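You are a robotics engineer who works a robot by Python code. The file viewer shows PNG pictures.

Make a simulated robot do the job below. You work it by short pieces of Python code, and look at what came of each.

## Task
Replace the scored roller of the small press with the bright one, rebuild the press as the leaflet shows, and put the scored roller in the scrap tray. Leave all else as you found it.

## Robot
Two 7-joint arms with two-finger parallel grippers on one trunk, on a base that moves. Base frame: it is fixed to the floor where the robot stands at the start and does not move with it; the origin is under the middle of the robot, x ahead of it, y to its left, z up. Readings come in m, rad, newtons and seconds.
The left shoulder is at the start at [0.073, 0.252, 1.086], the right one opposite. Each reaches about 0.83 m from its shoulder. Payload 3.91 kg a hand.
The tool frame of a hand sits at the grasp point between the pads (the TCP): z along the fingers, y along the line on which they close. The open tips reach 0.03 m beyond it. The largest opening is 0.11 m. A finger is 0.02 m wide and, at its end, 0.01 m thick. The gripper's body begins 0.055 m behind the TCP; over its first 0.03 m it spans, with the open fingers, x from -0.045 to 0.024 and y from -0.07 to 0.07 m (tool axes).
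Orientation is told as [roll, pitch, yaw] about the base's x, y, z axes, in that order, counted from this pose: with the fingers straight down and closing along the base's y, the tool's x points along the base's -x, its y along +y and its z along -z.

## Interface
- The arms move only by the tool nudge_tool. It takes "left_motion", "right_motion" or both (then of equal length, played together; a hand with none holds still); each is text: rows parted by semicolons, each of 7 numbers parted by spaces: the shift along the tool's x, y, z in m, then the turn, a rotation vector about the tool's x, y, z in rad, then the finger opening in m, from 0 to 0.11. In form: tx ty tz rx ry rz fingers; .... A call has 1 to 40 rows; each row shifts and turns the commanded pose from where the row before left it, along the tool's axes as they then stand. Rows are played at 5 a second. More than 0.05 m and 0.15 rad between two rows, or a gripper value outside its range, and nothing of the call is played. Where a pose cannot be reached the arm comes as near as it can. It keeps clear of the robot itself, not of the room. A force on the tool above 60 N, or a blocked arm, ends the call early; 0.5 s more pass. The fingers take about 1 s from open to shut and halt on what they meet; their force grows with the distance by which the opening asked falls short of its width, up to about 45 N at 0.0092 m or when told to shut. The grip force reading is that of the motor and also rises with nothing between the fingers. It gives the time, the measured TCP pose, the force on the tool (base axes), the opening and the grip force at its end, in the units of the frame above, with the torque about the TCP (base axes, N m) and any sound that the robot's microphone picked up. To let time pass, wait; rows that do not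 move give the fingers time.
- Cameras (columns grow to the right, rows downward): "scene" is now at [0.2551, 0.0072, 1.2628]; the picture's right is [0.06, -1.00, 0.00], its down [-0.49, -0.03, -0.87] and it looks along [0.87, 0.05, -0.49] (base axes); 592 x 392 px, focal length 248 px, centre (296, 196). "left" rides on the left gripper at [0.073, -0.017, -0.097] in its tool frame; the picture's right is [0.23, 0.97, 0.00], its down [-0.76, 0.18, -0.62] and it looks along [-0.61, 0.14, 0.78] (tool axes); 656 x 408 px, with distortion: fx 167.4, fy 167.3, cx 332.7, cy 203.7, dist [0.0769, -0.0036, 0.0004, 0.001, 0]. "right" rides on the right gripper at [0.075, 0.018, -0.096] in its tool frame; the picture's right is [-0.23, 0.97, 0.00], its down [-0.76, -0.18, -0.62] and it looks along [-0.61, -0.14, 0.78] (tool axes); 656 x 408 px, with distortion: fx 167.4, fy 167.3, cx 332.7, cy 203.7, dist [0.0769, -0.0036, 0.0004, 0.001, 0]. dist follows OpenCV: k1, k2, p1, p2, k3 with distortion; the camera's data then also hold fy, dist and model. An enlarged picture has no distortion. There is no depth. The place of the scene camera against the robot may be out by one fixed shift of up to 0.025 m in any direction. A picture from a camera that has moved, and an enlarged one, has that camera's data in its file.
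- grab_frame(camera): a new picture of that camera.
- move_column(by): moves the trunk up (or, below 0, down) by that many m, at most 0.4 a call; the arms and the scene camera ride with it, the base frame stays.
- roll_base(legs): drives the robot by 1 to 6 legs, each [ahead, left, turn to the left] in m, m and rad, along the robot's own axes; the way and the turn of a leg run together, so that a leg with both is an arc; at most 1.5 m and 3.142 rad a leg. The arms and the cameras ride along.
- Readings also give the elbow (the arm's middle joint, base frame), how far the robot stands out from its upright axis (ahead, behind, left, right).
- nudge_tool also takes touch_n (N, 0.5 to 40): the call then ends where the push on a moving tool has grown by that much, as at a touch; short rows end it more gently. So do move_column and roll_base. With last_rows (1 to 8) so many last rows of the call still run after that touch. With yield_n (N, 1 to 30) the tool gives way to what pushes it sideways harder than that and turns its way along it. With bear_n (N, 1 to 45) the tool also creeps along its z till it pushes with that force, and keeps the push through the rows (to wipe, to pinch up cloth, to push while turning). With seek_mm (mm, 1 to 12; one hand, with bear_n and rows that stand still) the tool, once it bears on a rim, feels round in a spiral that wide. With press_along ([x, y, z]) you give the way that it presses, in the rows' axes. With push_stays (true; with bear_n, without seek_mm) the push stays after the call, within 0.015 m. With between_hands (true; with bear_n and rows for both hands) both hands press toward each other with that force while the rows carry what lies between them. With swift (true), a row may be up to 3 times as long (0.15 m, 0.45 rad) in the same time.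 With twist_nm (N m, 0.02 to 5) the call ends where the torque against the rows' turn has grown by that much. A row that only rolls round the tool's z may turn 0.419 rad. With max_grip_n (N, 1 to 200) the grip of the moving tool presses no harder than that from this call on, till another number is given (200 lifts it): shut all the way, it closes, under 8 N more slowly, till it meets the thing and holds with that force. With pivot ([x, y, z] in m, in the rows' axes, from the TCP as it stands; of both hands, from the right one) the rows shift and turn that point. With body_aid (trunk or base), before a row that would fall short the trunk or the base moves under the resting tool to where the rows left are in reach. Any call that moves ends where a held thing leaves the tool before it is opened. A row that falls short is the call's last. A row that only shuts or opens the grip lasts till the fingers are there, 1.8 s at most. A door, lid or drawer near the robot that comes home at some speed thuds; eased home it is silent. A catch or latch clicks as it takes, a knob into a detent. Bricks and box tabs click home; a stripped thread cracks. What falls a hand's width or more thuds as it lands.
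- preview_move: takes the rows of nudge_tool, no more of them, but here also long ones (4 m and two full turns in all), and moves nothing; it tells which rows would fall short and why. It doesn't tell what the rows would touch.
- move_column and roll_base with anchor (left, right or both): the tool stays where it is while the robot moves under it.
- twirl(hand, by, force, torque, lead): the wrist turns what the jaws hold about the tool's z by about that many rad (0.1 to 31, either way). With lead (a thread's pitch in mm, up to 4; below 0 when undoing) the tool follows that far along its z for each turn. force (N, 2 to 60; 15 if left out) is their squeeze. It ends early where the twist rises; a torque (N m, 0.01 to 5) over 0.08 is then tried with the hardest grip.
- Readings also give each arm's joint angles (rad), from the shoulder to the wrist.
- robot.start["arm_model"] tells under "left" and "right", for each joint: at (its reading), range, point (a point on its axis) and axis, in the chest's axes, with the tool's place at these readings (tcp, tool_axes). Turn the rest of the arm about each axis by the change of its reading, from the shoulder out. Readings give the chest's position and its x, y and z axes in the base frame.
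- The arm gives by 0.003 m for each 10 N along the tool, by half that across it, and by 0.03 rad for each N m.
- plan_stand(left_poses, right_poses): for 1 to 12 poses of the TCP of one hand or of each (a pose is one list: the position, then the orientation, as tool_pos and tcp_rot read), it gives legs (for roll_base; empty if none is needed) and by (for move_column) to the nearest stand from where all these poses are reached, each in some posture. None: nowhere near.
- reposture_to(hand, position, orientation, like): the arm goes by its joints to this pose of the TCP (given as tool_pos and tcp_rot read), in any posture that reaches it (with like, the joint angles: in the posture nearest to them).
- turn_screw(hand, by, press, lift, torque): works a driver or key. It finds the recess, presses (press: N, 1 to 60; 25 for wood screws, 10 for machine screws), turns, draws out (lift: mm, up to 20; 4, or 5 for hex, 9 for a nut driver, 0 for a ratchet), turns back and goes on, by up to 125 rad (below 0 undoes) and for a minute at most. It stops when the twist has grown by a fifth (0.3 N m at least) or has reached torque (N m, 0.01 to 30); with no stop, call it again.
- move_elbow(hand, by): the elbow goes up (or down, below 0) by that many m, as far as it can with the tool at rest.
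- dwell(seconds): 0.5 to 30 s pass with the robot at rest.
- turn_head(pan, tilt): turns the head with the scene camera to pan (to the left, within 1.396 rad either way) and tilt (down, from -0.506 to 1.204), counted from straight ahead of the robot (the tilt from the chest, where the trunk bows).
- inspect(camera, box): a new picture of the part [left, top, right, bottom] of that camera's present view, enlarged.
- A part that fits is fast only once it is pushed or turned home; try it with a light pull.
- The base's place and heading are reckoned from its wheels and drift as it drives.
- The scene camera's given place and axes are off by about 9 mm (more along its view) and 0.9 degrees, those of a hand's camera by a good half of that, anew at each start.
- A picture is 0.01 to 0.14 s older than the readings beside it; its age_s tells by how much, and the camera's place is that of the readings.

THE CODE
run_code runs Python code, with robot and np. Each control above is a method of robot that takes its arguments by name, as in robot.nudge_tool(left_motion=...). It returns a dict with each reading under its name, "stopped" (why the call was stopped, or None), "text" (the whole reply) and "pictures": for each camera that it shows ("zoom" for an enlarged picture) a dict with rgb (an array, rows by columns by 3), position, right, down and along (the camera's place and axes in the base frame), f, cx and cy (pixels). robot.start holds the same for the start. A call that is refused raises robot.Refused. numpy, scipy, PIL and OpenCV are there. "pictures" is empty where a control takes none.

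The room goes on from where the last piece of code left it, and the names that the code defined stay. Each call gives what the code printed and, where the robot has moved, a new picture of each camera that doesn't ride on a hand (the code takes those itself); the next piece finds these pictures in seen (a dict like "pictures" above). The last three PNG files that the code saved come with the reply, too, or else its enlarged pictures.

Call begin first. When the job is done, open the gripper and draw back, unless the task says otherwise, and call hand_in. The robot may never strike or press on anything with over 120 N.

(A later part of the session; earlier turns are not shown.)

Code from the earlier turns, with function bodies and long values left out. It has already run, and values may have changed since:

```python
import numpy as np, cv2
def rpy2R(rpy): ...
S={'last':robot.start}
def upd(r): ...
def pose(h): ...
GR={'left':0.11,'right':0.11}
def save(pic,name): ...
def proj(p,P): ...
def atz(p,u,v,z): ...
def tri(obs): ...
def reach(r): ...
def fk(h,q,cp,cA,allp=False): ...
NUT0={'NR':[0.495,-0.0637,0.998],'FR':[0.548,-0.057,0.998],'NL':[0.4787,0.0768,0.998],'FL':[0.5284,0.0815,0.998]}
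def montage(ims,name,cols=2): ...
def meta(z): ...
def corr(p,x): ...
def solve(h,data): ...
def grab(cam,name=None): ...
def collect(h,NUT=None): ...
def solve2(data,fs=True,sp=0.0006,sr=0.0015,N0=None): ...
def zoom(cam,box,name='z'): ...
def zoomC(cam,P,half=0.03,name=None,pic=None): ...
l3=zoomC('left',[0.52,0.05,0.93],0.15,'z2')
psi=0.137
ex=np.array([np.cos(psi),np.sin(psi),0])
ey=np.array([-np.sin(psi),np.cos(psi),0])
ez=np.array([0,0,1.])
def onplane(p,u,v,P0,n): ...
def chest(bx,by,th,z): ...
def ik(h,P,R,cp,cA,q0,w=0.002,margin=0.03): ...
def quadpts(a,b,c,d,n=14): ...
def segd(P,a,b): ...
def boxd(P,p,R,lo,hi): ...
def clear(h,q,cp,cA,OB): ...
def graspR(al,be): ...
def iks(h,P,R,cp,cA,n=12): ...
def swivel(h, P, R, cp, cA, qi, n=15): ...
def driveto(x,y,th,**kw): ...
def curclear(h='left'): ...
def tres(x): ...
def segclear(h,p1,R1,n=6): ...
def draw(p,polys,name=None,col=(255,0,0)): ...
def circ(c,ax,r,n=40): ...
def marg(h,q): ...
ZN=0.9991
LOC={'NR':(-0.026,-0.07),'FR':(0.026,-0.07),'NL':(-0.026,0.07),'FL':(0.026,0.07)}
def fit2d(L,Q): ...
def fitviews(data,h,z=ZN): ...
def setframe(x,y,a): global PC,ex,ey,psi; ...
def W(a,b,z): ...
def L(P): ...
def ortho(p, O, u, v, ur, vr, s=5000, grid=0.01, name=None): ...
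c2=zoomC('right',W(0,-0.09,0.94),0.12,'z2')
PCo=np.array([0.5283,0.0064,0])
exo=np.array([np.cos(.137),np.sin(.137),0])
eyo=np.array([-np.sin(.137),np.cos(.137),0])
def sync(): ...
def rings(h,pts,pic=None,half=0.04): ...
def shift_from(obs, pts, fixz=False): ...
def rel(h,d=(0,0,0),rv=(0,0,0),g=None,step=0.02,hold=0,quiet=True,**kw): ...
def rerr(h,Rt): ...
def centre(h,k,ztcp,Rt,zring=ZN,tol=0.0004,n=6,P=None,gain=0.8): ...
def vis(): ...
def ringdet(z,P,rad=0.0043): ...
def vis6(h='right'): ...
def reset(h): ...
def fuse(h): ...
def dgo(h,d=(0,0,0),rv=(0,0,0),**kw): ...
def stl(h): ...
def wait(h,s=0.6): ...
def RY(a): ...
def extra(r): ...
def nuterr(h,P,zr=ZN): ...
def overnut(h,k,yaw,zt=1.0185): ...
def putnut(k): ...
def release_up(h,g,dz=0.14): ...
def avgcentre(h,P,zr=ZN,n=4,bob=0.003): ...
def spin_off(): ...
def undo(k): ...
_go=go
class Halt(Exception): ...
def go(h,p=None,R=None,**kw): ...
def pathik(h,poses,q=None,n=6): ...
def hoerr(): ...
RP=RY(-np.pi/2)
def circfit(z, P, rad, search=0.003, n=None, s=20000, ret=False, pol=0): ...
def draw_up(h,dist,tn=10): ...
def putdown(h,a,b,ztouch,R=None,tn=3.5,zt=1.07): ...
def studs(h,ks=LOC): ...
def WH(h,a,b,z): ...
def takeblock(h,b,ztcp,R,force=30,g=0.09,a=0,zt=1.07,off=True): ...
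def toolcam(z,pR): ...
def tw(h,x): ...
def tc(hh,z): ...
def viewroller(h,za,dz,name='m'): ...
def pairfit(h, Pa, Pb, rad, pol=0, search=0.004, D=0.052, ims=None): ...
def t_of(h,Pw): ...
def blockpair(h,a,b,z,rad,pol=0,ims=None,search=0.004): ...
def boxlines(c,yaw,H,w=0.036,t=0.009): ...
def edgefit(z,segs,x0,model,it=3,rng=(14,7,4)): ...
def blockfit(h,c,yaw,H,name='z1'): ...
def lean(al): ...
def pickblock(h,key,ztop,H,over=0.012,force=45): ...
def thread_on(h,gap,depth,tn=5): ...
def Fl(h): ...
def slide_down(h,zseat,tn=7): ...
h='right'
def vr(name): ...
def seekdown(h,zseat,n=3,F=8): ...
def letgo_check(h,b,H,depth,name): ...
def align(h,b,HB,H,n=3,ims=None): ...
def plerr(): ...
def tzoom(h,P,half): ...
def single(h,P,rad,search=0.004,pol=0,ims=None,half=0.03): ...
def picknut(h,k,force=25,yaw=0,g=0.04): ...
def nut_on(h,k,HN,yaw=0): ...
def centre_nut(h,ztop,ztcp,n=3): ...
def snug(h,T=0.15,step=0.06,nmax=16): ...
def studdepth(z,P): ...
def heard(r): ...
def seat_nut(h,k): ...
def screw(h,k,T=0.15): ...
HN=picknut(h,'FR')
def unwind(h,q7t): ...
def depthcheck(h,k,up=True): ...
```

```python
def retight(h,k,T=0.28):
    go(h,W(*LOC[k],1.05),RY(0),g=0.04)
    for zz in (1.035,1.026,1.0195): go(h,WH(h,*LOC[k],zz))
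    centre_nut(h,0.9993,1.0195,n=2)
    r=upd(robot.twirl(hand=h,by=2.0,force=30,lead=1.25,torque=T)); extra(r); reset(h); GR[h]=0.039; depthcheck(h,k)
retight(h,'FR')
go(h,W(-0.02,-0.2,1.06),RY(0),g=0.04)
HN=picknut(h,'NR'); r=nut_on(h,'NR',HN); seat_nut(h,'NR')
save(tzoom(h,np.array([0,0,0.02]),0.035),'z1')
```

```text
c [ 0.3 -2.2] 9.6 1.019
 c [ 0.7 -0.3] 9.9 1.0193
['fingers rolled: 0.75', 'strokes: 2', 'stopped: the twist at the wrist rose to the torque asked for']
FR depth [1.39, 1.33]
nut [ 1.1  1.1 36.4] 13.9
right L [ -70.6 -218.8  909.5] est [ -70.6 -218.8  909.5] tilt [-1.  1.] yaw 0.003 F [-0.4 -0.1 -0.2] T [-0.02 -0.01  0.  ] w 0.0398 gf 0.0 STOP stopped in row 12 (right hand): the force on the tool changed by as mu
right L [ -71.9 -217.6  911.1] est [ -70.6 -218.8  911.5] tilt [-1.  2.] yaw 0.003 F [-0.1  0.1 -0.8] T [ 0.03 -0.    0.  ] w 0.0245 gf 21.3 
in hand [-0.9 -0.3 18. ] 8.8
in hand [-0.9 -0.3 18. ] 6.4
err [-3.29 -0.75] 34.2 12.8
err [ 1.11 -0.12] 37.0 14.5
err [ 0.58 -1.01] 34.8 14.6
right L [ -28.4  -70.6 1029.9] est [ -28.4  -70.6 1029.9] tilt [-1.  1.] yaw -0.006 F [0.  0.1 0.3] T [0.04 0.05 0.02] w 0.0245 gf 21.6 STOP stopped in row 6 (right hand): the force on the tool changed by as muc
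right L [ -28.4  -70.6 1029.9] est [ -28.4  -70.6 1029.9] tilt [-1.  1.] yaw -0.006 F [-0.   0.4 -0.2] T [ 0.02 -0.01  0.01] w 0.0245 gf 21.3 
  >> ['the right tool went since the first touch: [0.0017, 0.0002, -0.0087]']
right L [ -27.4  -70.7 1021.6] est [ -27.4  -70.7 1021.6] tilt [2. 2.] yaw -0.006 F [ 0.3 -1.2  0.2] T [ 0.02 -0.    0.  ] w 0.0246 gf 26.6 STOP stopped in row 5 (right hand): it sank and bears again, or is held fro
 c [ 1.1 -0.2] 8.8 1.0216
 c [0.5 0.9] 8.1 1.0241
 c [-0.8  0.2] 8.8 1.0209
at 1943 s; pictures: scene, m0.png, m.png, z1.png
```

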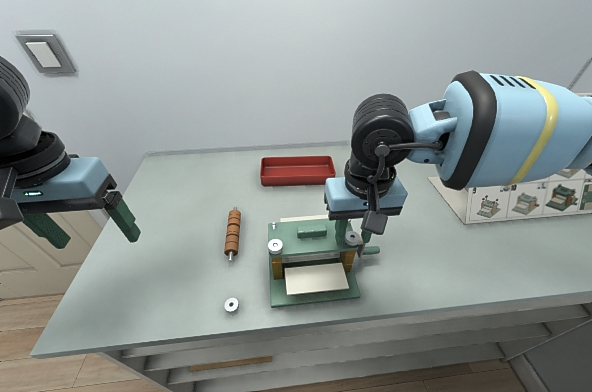

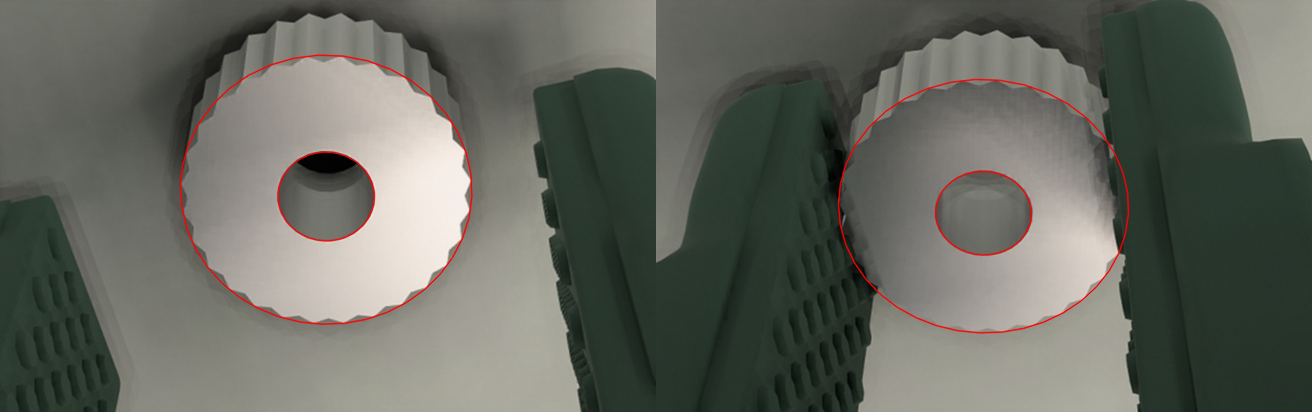

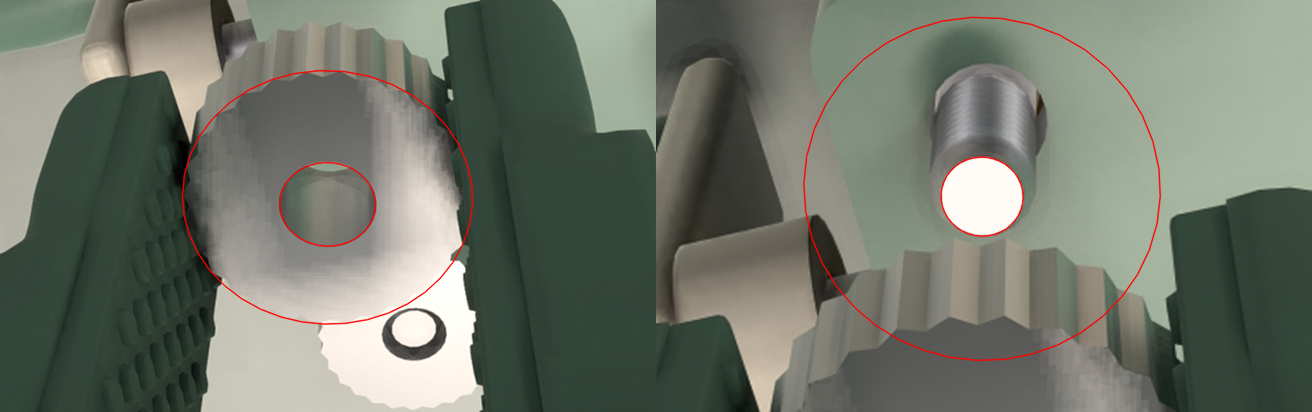

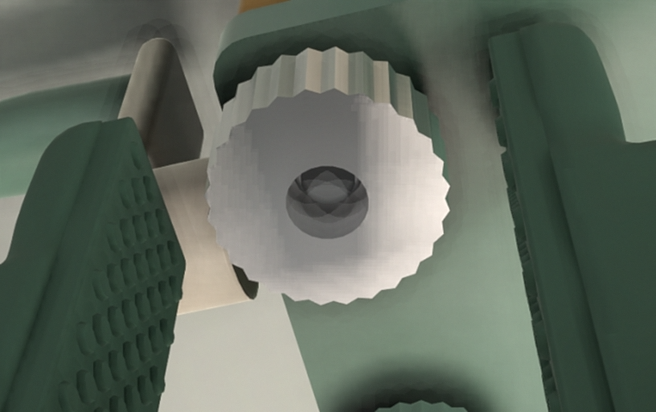

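```python
r=screw(h,'NR',0.28); depthcheck(h,'NR')
go(h,W(-0.05,-0.27,1.10),RY(0))
h='left'
HN=picknut(h,'FL')
```

```text
['fingers rolled: 10.001', 'strokes: 4']
right L [ -26.1  -70.  1020.4] est [ -26.1  -70.  1020.4] tilt [ 3. -2.] yaw 2.547 F [-0.7  1.3  0. ] T [-0.01  0.05  0.  ] w 0.0398 gf 0.1 
['fingers rolled: 9.303', 'strokes: 6', 'stopped: the twist at the wrist rose to the torque asked for']
right L [ -26.   -70.3 1019.2] est [ -26.   -70.3 1019.2] tilt [ 4. -4.] yaw 2.554 F [-1.3 -0.7  0.5] T [-0.01  0.03 -0.03] w 0.0388 gf 0.0 STOP the twist at the wrist rose to the torque asked for
NR depth [1.25, 1.19]
nut [ 0.6 -0.1 33.7] 12.6
left L [-74.8 159.8 910.6] est [-74.8 159.8 910.6] tilt [3. 1.] yaw 0.003 F [-0.2  0.4 -0.6] T [ 0.03 -0.   -0.03] w 0.0403 gf 0.2 STOP stopped in row 10 (left hand): the force on the tool changed by as muc
left L [-74.8 160.3 912. ] est [-74.8 159.8 912.6] tilt [3. 1.] yaw 0.003 F [ 0.2 -0.2  0.5] T [-0.01 -0.01 -0.01] w 0.0248 gf 26.7 
in hand [ 1.4 -0.5 18. ] 10.2
at 2048 s; pictures: scene, z1.png, m0.png
```

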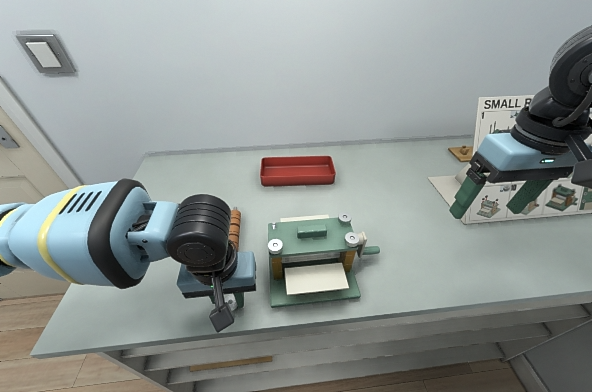

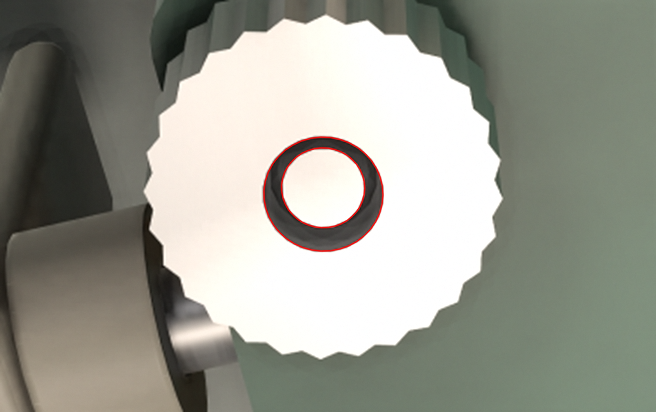

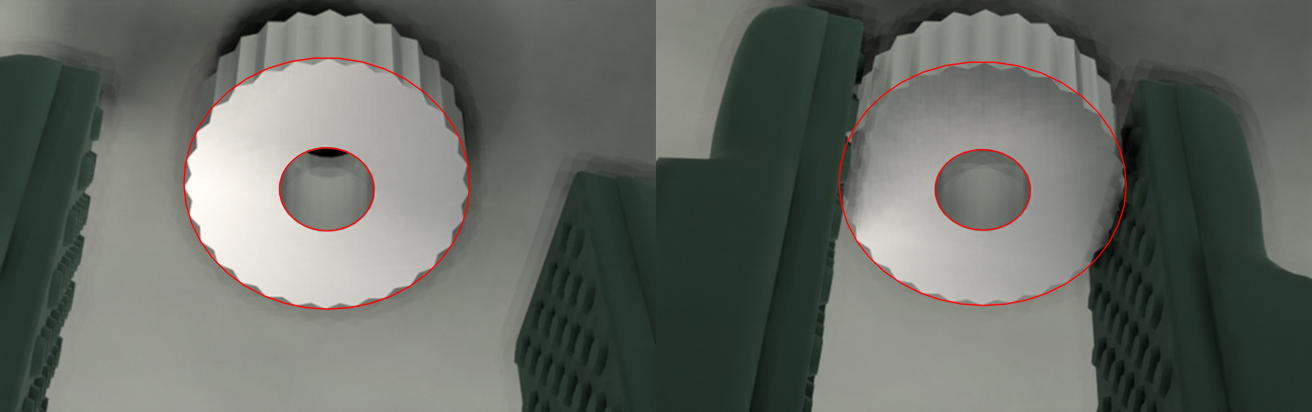

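```python
go(h,W(-0.035,0.225,0.94),step=0.008)
r=nut_on(h,'FL',HN); seat_nut(h,'FL')
save(tzoom(h,np.array([0,0,0.02]),0.035),'z1'); print(S['last']['left_joint angles'])
```

```text
in hand [ 1.3 -0.4 18. ] 10.3
err [0.39 2.47] 34.5 14.0
err [ 0.42 -0.74] 36.3 14.3
err [ 0.48 -0.59] 36.4 14.2
left L [  29.3   69.4 1021. ] est [  29.3   69.4 1021. ] tilt [-3.  2.] yaw 0.005 F [ 0.1 -1.2  0.5] T [-0.06 -0.03 -0.03] w 0.0248 gf 26.1 STOP stopped in row 14 (left hand): the force on the tool changed by as muc
left L [  29.3   69.4 1021. ] est [  29.3   69.4 1021. ] tilt [-4. -1.] yaw 0.004 F [ 2.  -3.6 -1. ] T [-0.08  0.   -0.03] w 0.0248 gf 26.1 
 c [ 0.1 -1.5] 9.2 1.0227
 c [-0.4  0.1] 9.5 1.0236
 c [-1.2 -0.1] 10.0 1.0212
[1.829, 0.187, -1.513, 1.501, 1.525, -1.618, 1.358]
at 2073 s; pictures: scene, m.png, z1.png
```

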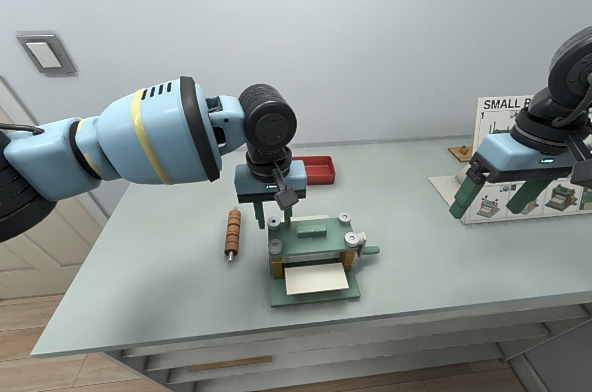

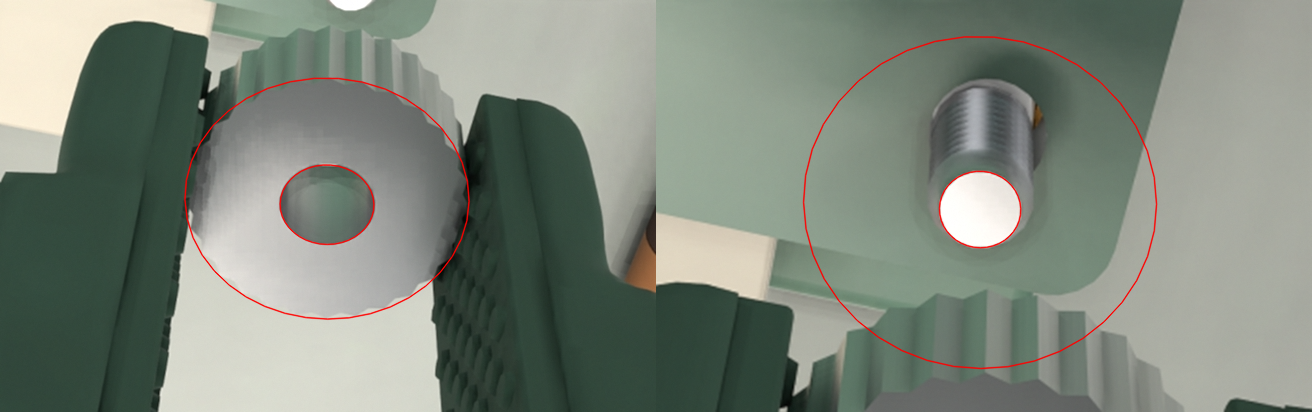

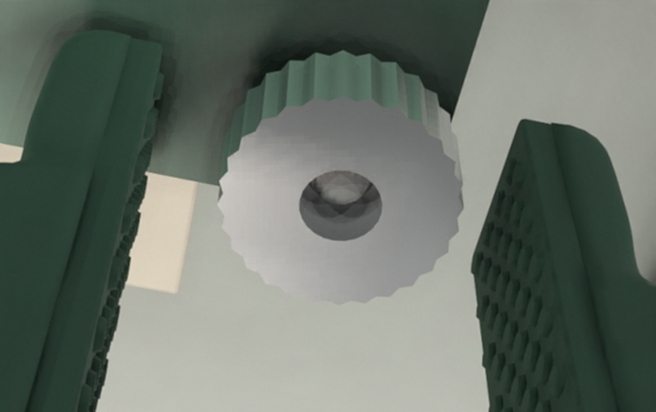

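```python
r=screw(h,'FL',0.28); depthcheck(h,'FL')
```

```text
['fingers rolled: 10.001', 'strokes: 4']
left L [  25.1   69.1 1020. ] est [  25.1   69.1 1020. ] tilt [-3.  7.] yaw 2.556 F [ 0.  -0.7 -0.8] T [-0.01  0.    0.04] w 0.0395 gf 0.0 
['fingers rolled: 10.001', 'strokes: 5']
left L [  25.9   68.8 1017.5] est [  25.9   68.8 1017.5] tilt [-8. 11.] yaw -1.162 F [ 0.1 -0.   0.3] T [ 0.01 -0.01  0.  ] w 0.0397 gf 0.1 
['fingers rolled: 4.817', 'strokes: 5', 'stopped: the twist at the wrist rose to the torque asked for']
left L [  26.3   68.7 1019.1] est [  26.3   68.7 1019.1] tilt [-0.  5.] yaw -2.862 F [-0.3 -0.4 -0.5] T [0.   0.02 0.01] w 0.0394 gf 0.0 STOP the twist at the wrist rose to the torque asked for
FL depth [1.27, 1.16]
at 2196 s; pictures: scene, z1.png
```

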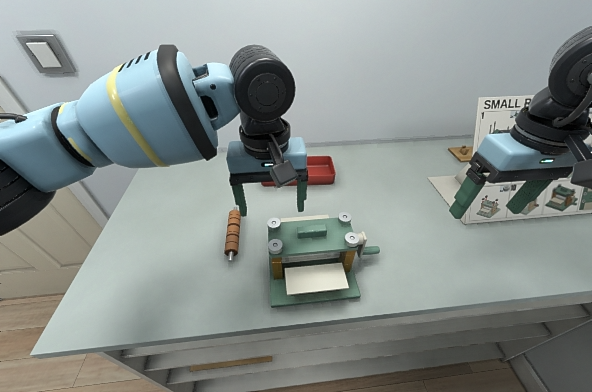

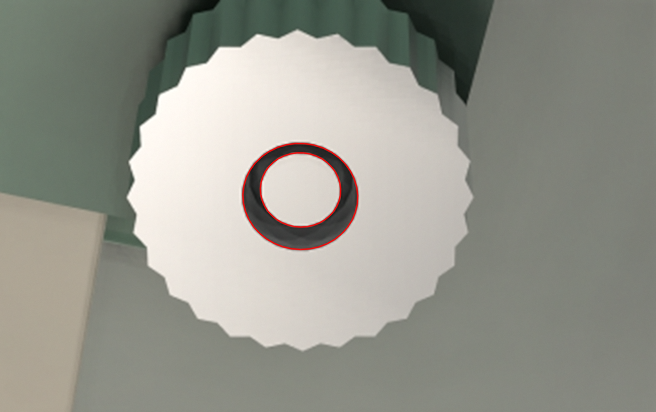

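```python
go(h,W(0.01,0.16,1.08),RY(-0.8),g=0.11)
go(h,W(0.012,0.145,1.03),rpy2R([0,-0.4,psi-np.pi/2])); sync()
l4=zoomC('left',W(0,0.045,0.93),0.15,None)
o1=ortho(l3,PCo+0.079*eyo,-exo,ez,(-0.05,0.05),(0.885,1.01),s=5000); o2=ortho(l4,W(0,0.079,0),-ex,ez,(-0.05,0.05),(0.885,1.01),s=5000); montage([o1,o2],'m1')
go(h,W(0.03,0.2,1.08),RY(0))
go('right',W(-0.09,-0.14,1.07),RY(0),g=0.11); go('right',W(-0.10,-0.11,1.025),rpy2R([0,-0.25,psi])); sync()
c3=zoomC('right',W(0,-0.09,0.94),0.12,None)
montage([ortho(c2,W(0,0,0),-ey,ez,(0.04,0.16),(0.885,1.0)),ortho(c3,W(0,0,0),-ey,ez,(0.04,0.16),(0.885,1.0))],'m2')
go('right',W(-0.08,-0.27,1.10),RY(0))
zoomC('scene',W(0,-0.03,0.94),0.16,'z2');
```

```text
at 2208 s; pictures: scene, m1.png, m2.png, z2.png
```

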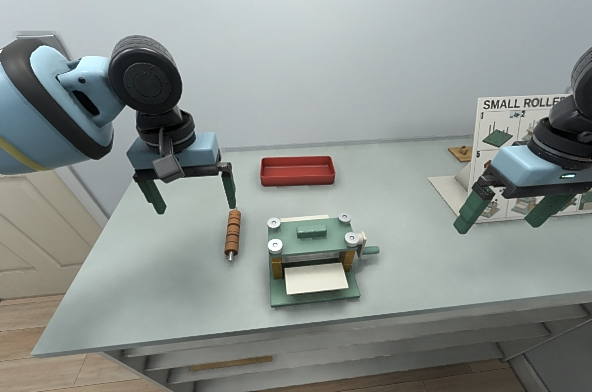

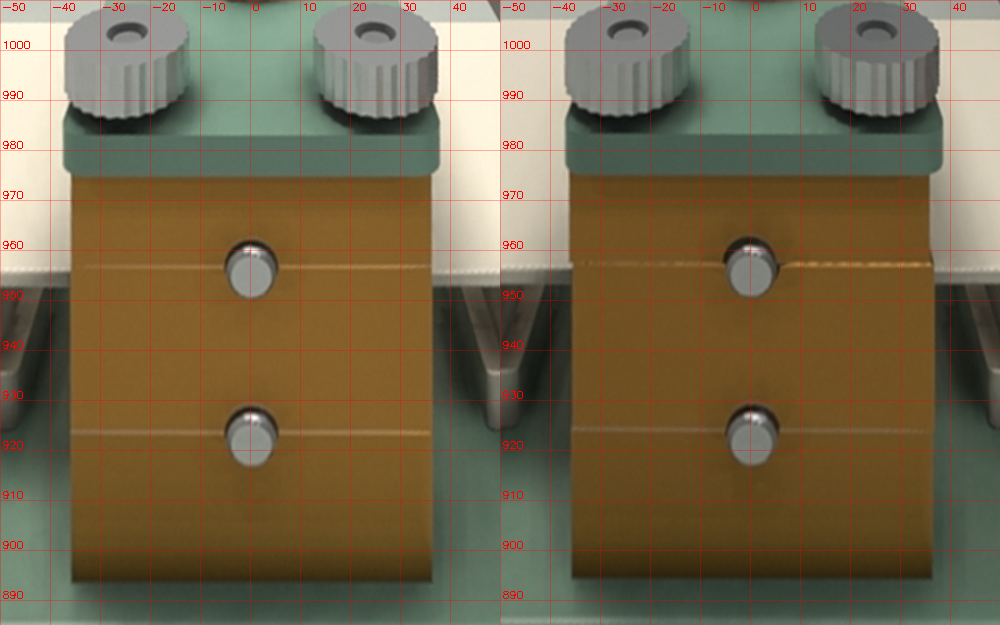

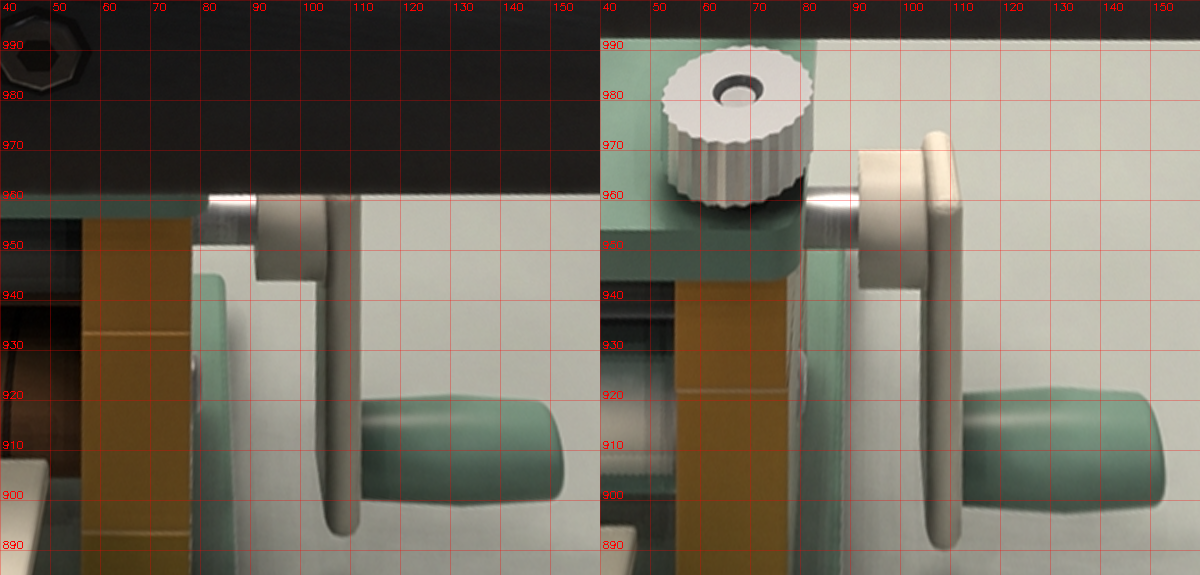

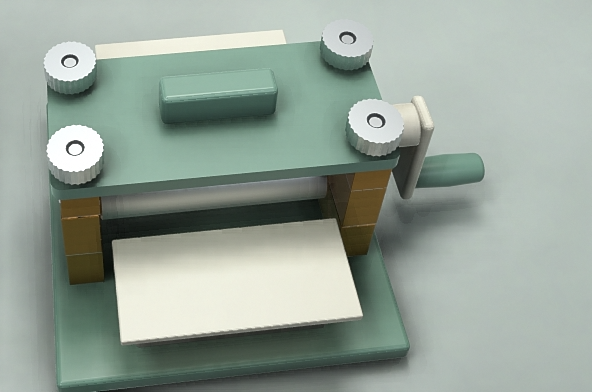

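```python
print(L([*S['last']['robot x, y, heading'][:2],0]))
q0=np.array(S['last']['left_joint angles'])
for a,b,th,z in [(-0.37,0.0,-0.5,1.22),(-0.37,-0.03,-0.6,1.22),(-0.37,-0.05,-0.4,1.2),(-0.37,-0.02,-0.7,1.22)]:
    B=W(a,b,0); cp,cA=chest(B[0],B[1],psi+th,z); q=q0; o=[]
    for P,R in [(W(0.1,0.17,1.02),RY(0)),(W(0.1,0.17,0.914),RY(0)),(W(0.2,0.17,0.94),RY(-0.8)),(W(0.22,0.05,0.96),RP),(W(0.333,-0.012,0.97),RP),(W(0.333,-0.012,0.918),RP)]:
        q,e=ik('left',P,R,cp,cA,q); o.append((round(e,3),round(marg('left',q),2),L(fk('left',q,cp,cA,True)[2][3]).round(2).tolist()))
    print(a,b,th,z,[(float(x[0]),float(x[1])) for x in o],o[-1][2],q.round(2))
```

```text
[-0.4503  0.0933  0.    ]
-0.37 0.0 -0.5 1.22 [(0.0, 0.24), (0.0, 0.31), (0.0, 0.61), (0.0, 0.53), (0.0, 0.51), (0.0, 0.6)] [0.11, 0.19, 1.16] [ 1.64  0.53 -1.55  0.86  1.5  -1.41 -0.74]
-0.37 -0.03 -0.6 1.22 [(0.0, 0.16), (0.0, 0.23), (0.0, 0.57), (0.0, 0.58), (0.0, 0.54), (0.0, 0.64)] [0.12, 0.21, 1.17] [ 1.65  0.82 -1.61  1.13  1.54 -1.37 -0.66]
-0.37 -0.05 -0.4 1.2 [(0.0, 0.29), (0.0, 0.33), (0.0, 0.55), (0.0, 0.48), (0.0, 0.46), (0.0, 0.55)] [0.09, 0.18, 1.15] [ 1.71  0.52 -1.52  0.88  1.48 -1.46 -0.8 ]
-0.37 -0.02 -0.7 1.22 [(0.0, 0.1), (0.0, 0.17), (0.0, 0.5), (0.0, 0.6), (0.0, 0.57), (0.0, 0.67)] [0.14, 0.22, 1.18] [ 1.67  0.98 -1.66  1.25  1.56 -1.34 -0.59]
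at 2208 s; pictures: none, as the robot has not moved
```

```python
go('left',W(-0.02,0.36,1.12),RY(0))
bx,by0,bt=S['last']['robot x, y, heading']
r=upd(robot.roll_base(legs=[[0,0,-0.55]])); print(r['robot x, y, heading'],r['stopped'])
B=W(-0.37,-0.03,0); r=driveto(B[0],B[1],r['robot x, y, heading'][2],touch_n=10)
r=upd(robot.turn_head(pan=0.5,tilt=0.75)); reset('left'); reset('right'); stl('left'); stl('right')
go('left',W(0.02,0.05,1.12),RY(0)); sync(); p=grab('left','h1'); print(proj(p,[NUT0[k] for k in NUT0]))
```

```text
[0.0695, 0.0402, -0.437] None
[0.164, -0.0679, -0.442] None [0.599, 0.3011, 1.2221]
left L [ 133.9  -16.3 1116.5] est [ 133.9  -16.3 1116.5] tilt [-2.  1.] yaw -0.534 F [-1.   0.4 -0.4] T [ 0.    0.02 -0.02] w 0.1098 gf 0.0 
right L [-236.  -532.3 1099.3] est [-236.  -532.3 1099.3] tilt [-0.  1.] yaw -0.531 F [ 0.6 -0.9 -0.2] T [ 0.01 -0.03 -0.01] w 0.1093 gf 0.0 
[[224.4357  70.9038]
 [233.4379 126.4987]
 [356.6746 109.7793]
 [344.5045 153.1315]]
at 2219 s; pictures: scene, h1.png
```

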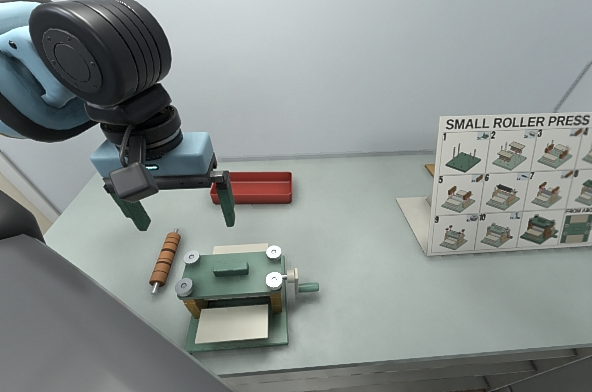

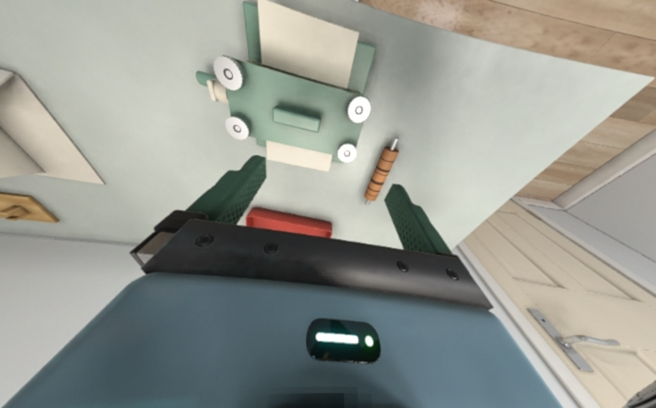

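```python
h='left'
G={k:atz(p,*uv,ZN) for k,uv in dict(NR=(228,73),FR=(237,128),NL=(359,110),FL=(347,153)).items()}
ob=rings(h,G); c,a,s_=fit2d([LOC[k] for k in ob],[atz(z,*e[0],ZN) for z,e in ob.values()]); print(list(ob),c,a,s_); setframe(*c,a); RP=RY(-np.pi/2)
go(h,W(0.30,0.0,1.08),RY(0)); sync(); zt=zoomC(h,W(0.333,-0.01,0.89),0.2,'z1')
ortho(zt,W(0,0,0.905),-ey,ex,(-0.14,0.16),(0.25,0.42),s=3500,name='o1')
go(h,W(0.10,0.17,1.04),RY(0),g=0.08); sync(); z=zoomC(h,W(0.1,0.17,0.895),0.2,None)
ortho(z,W(0,0,0.895),ex,ey,(0.0,0.20),(0.14,0.20),s=5000,name='o2');
```

```text
['NR', 'FR', 'NL', 'FL'] [0.5267 0.0121] 0.1480390269425619 0.9979543437262973
at 2224 s; pictures: scene, z1.png, o1.png, o2.png
```

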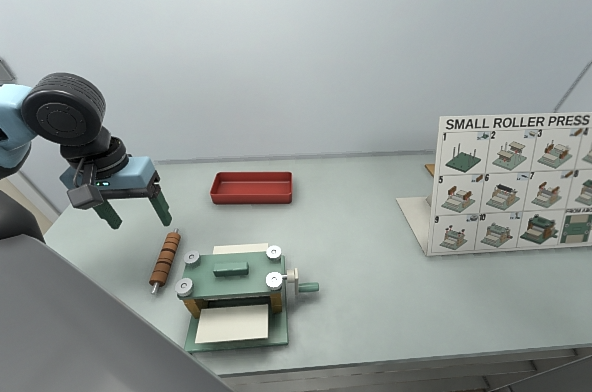

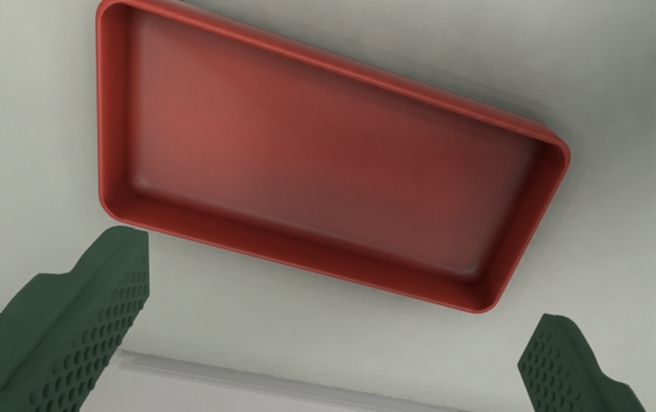

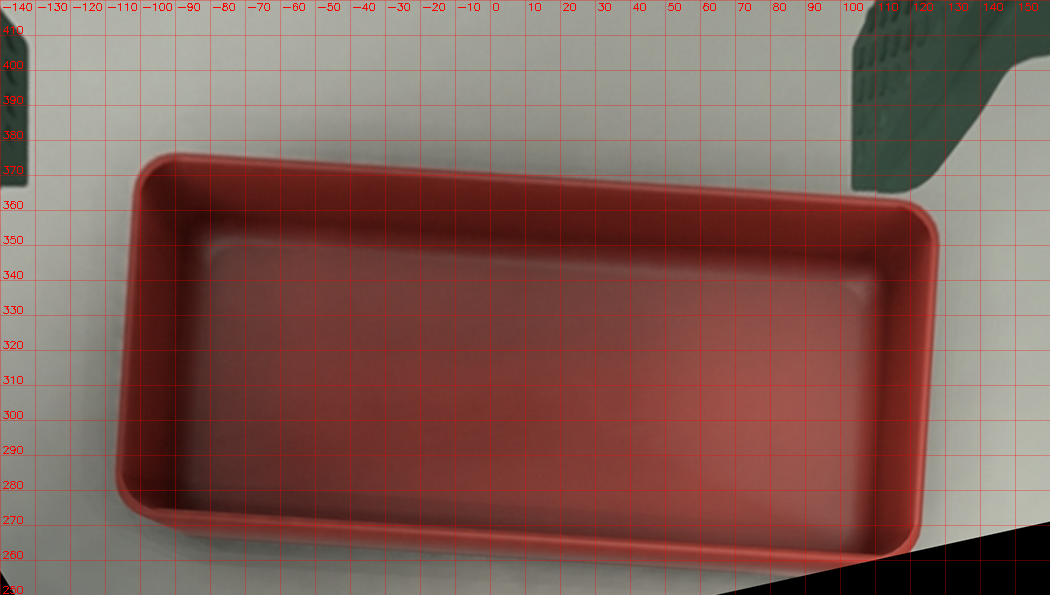

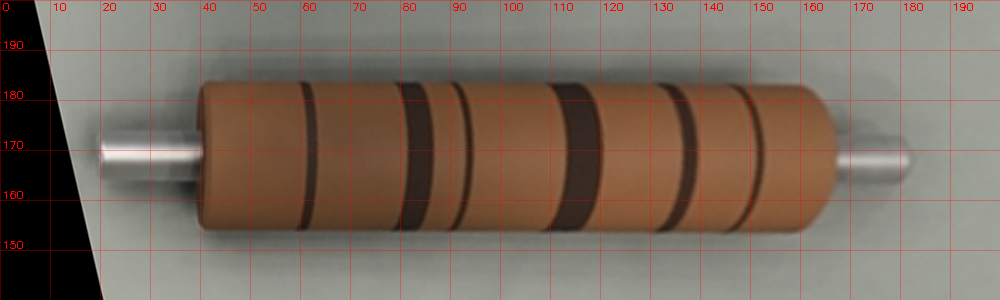

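```python
takeblock(h,0.1685,0.9145,RY(0),force=45,g=0.045,a=0.100,zt=1.02,off=False)
dgo(h,(0,0,0.014),step=0.004,quiet=False)
go(h,W(0.18,0.18,0.93),step=0.01)
RT=RY(-np.pi/2-0.065)
go(h,W(0.19,0.18,0.93),RT,astep=0.08)
go(h,W(0.21,-0.003,0.93),step=0.012); go(h,W(0.215,-0.003,0.965),step=0.006,quiet=False)
zoomC('scene',W(0.27,0,0.92),0.2,'z1')
go(h,W(0.314,-0.010,0.965),step=0.008,touch_n=5,quiet=False); sync()
grab(h,'h1');
```

```text
left L [100.7 168.2 916. ] est [100.2 168.4 914.8] tilt [1. 1.] yaw 0.004 F [1.1 1.2 0.8] T [ 0.03  0.32 -0.11] w 0.029 gf 44.8 
left L [101.2 168.1 929.1] est [100.4 168.3 928.9] tilt [1. 0.] yaw 0.004 F [-0.9  0.8 -6.7] T [-0.01 -0.03  0.  ] w 0.029 gf 44.9 
left L [211.5  -2.  951.1] est [211.5  -2.  951.1] tilt [0. 3.] yaw -1.636 F [ 0.2  0.3 -1. ] T [ 0.03 -0.01 -0.01] w 0.0 gf 34.9 STOP stopped in row 5 (left hand): the held thing left the tool; the comman
Traceback (most recent call last):
  File "code150", line 6, in <module>
    go(h,W(0.21,-0.003,0.93),step=0.012); go(h,W(0.215,-0.003,0.965),step=0.006,quiet=False)
                                          ~~^^^^^^^^^^^^^^^^^^^^^^^^^^^^^^^^^^^^^^^^^^^^^^^^
  File "code70", line 6, in go
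    if 'out of reach' in r['text'] or (r['stopped'] and not ('as much as was asked' in r['stopped'])) and not kw.get('bear_n'): raise Halt(r['stopped'] or 'short')
                                                                                                                                ^^^^^^^^^^^^^^^^^^^^^^^^^^^^^^^^^^^
Halt: stopped in row 5 (left hand): the held thing left the tool; the commanded pose is now the measured one
at 2245 s; pictures: scene
```

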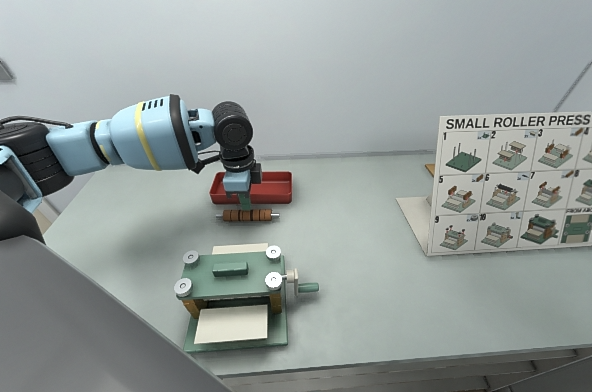

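```python
reset(h); go(h,W(0.211,-0.002,1.02),g=0.0); go(h,W(0.211,-0.01,1.04),RP,g=0.08); sync()
z=zoomC(h,W(0.21,0.0,0.895),0.22,None); i1=ortho(z,W(0,0,0.895),-ey,ex,(-0.11,0.11),(0.16,0.27),s=4000)
upd(robot.dwell(seconds=3)); z=zoomC(h,W(0.21,0.0,0.895),0.22,None); i2=ortho(z,W(0,0,0.895),-ey,ex,(-0.11,0.11),(0.16,0.27),s=4000); montage([i1,i2],'m',1)
```

```text
at 2251 s; pictures: scene, m.png
```

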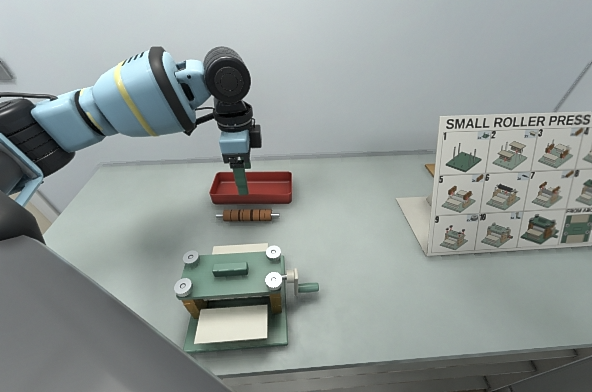

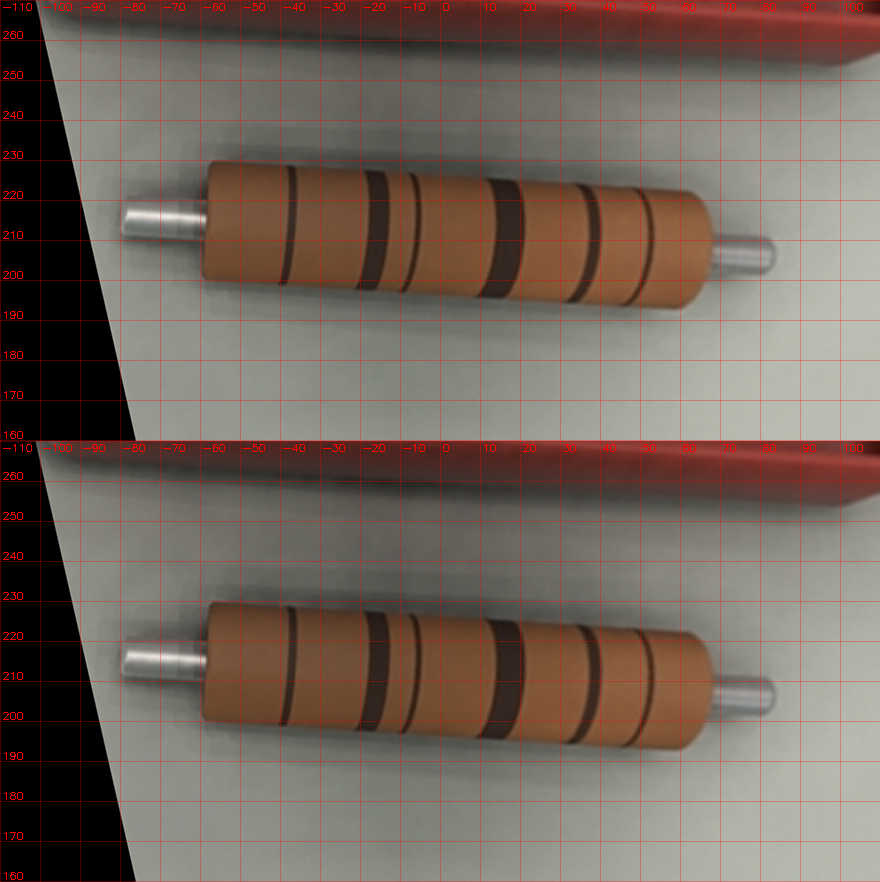

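```python
takeblock(h,-0.001,0.913,RT,force=200,g=0.042,a=0.211,zt=1.01,off=False)
dgo(h,(0,0,0.014),step=0.004,quiet=False)
go(h,W(0.215,-0.003,0.965),step=0.005,quiet=False)
r=go(h,W(0.314,-0.010,0.965),step=0.008,touch_n=5,quiet=False); sync()
grab(h,'h1')
if not r['stopped']:
    r=go(h,W(0.314,-0.010,0.93),step=0.003,touch_n=5,quiet=False)
if not r['stopped']:
    r=go(h,W(0.314,-0.010,0.908),step=0.001,touch_n=6); wait(h)
zoomC('scene',W(0.31,0,0.92),0.2,'z1'); grab(h,'h2');
```

```text
left L [211.2  -1.  912.6] est [211.   -1.1 912.9] tilt [0. 0.] yaw -1.635 F [-0.1  0.  -0.8] T [-0.01  0.   -0.01] w 0.0288 gf 45.0 
left L [212.   -1.1 925.8] est [211.2  -1.1 926.7] tilt [0. 0.] yaw -1.635 F [ 0.3  0.3 -6.7] T [-0.03  0.01  0.03] w 0.0288 gf 45.0 
left L [216.9  -3.  965.2] est [215.4  -3.  965. ] tilt [-2. -1.] yaw -1.635 F [ 0.7  0.7 -6.9] T [ 0.04 -0.02 -0.01] w 0.0288 gf 44.9 
left L [315.2  -9.2 966.7] est [314.2  -9.8 965.3] tilt [-2.  0.] yaw -1.635 F [-0.6 -0.8 -7.5] T [ 0.01 -0.03 -0.02] w 0.0288 gf 44.9 
left L [313.2 -10.2 928.7] est [313.8 -10.  929.7] tilt [-2.  0.] yaw -1.635 F [ 0.7  0.6 -6.6] T [ 0.01  0.02 -0.04] w 0.0288 gf 45.1 
left L [315.6 -11.5 916.5] est [315.6 -11.5 916.5] tilt [-2.  0.] yaw -1.635 F [-0.5  0.5 -5.1] T [0.   0.02 0.02] w 0.0288 gf 45.0 STOP stopped in row 18 (left hand): the force on the tool changed by as muc
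left L [315.6 -11.5 916.5] est [315.6 -11.5 916.5] tilt [-2.  0.] yaw -1.635 F [-0.4  0.7 -5.4] T [-0.03  0.03  0.  ] w 0.0288 gf 45.1
at 2273 s; pictures: scene, h1.png, z1.png, h2.png
```

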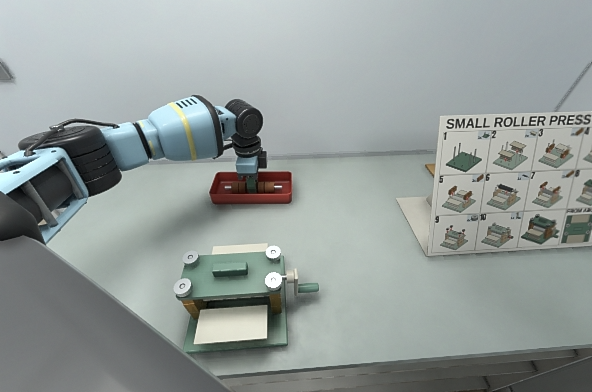

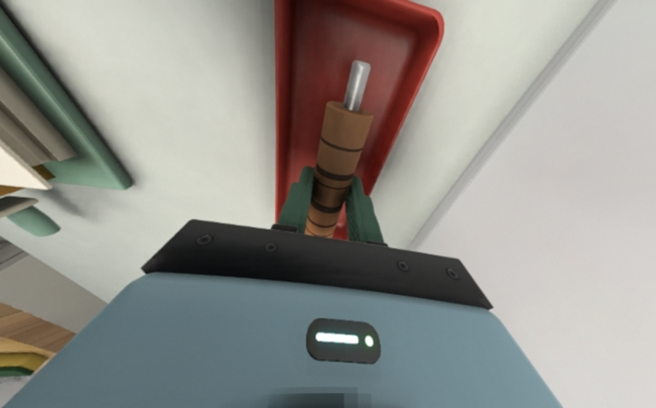

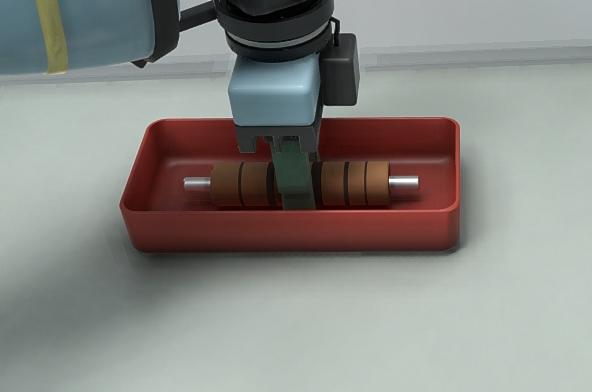

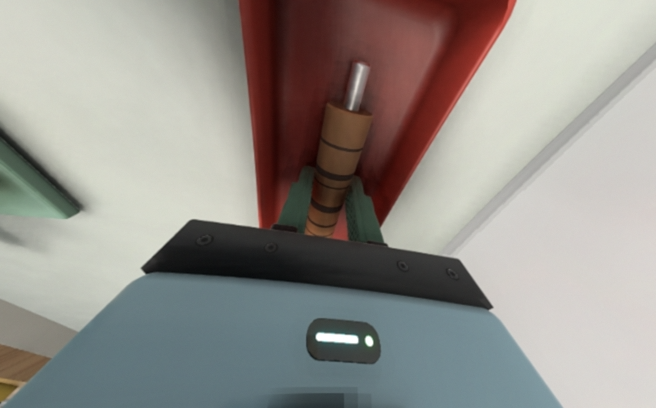

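```python
dgo(h,(0,0,-0.001),free=False); go(h,g=0.033,hold=3,free=False); go(h,g=0.042,hold=3,free=False); wait(h,1.5)
dgo(h,(0,0,0.05),step=0.008); go(h,W(0.30,0.0,1.08),g=0.09); sync()
zoomC(h,W(0.314,-0.01,0.9),0.2,'z1')
go(h,W(0.05,0.12,1.15),RY(-0.5))
B=W(-0.47,0.05,0); r=driveto(B[0],B[1],S['last']['robot x, y, heading'][2]); 
reset('left'); reset('right'); stl('left')
r=upd(robot.turn_head(pan=0.3,tilt=0.7)); upd(robot.dwell(seconds=3))
zoomC('scene',W(0.12,-0.02,0.93),0.3,'z2'); zoom('scene',[330,60,592,260],'z3');
```

```text
left L [315.1 -10.6 915.4] est [315.6 -11.5 915.5] tilt [ 2. -0.] yaw -1.635 F [ 0.2 -0.9  0.5] T [ 0.    0.   -0.02] w 0.0423 gf 0.1 
[0.0534, -0.0112, -0.44] None [0.3817, 0.4786, 1.2279]
left L [ -51.7  198.2 1151.1] est [ -51.7  198.2 1151.1] tilt [1. 4.] yaw -0.501 F [-0.8  0.7  0.5] T [0.03 0.04 0.03] w 0.0897 gf 0.0
at 2289 s; pictures: scene, z1.png, z2.png, z3.png
```

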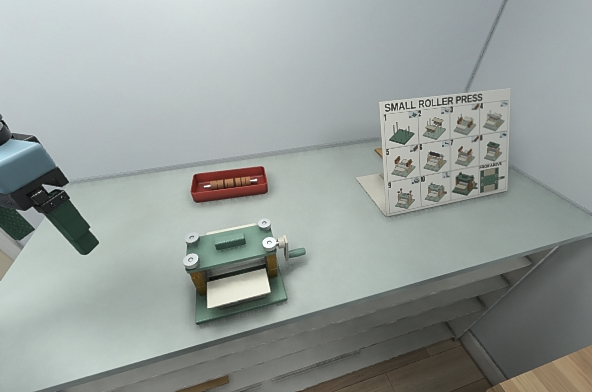

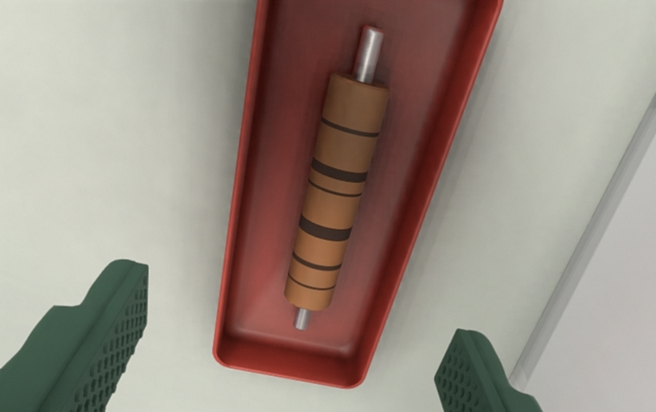

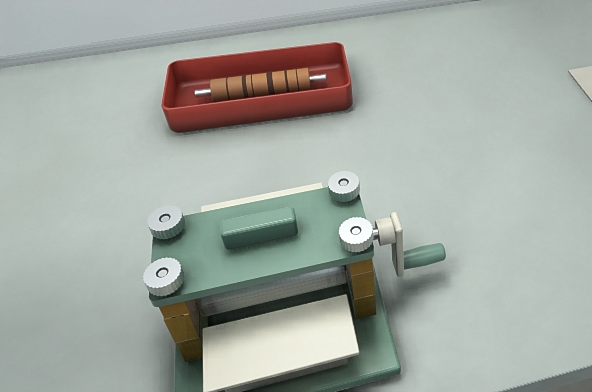

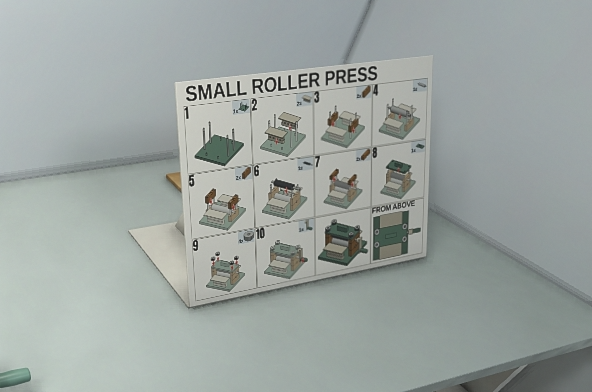

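```python
from PIL import Image
r = robot.grab_frame(camera="scene")
p = r["pictures"]["scene"]
Image.fromarray(np.asarray(p["rgb"]).astype(np.uint8)).resize((1184,784), Image.LANCZOS).save("final_scene.png")
print(r["text"][:1200])
```

```text
taken
at 2289 s; pictures: final_scene.png
```

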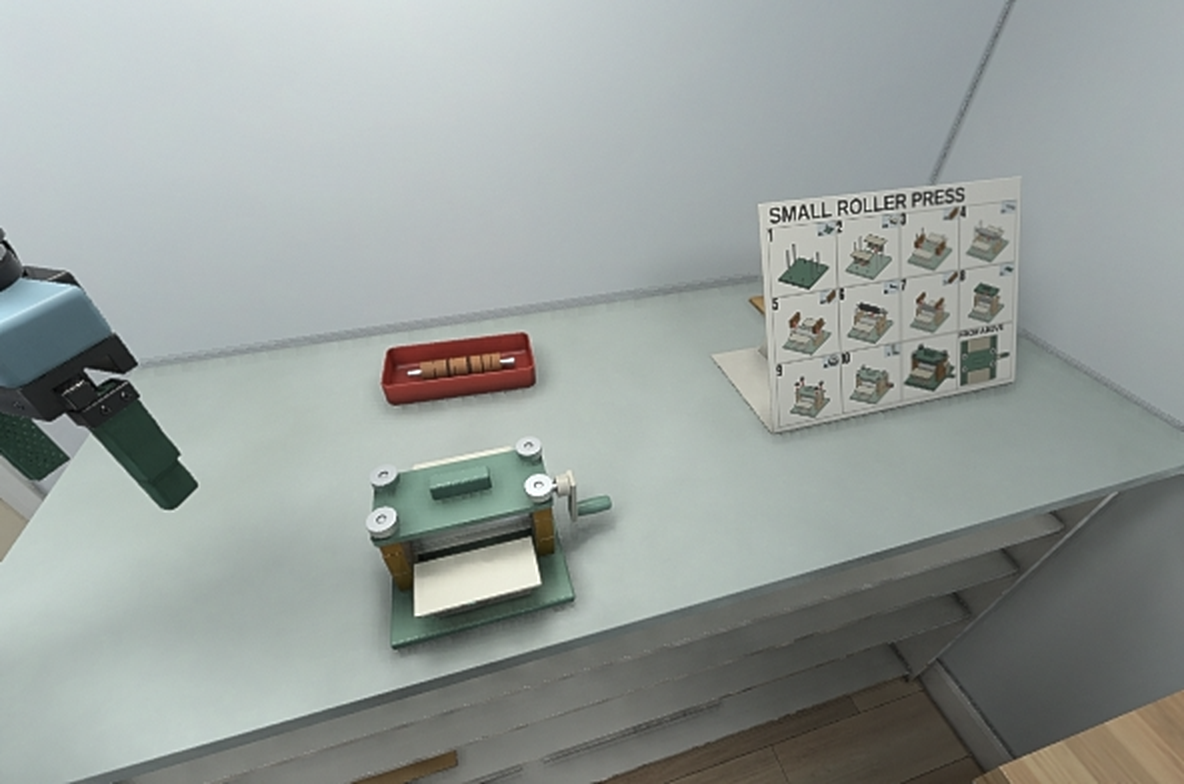

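Request:
hand_in()

```text
Handed in.
```

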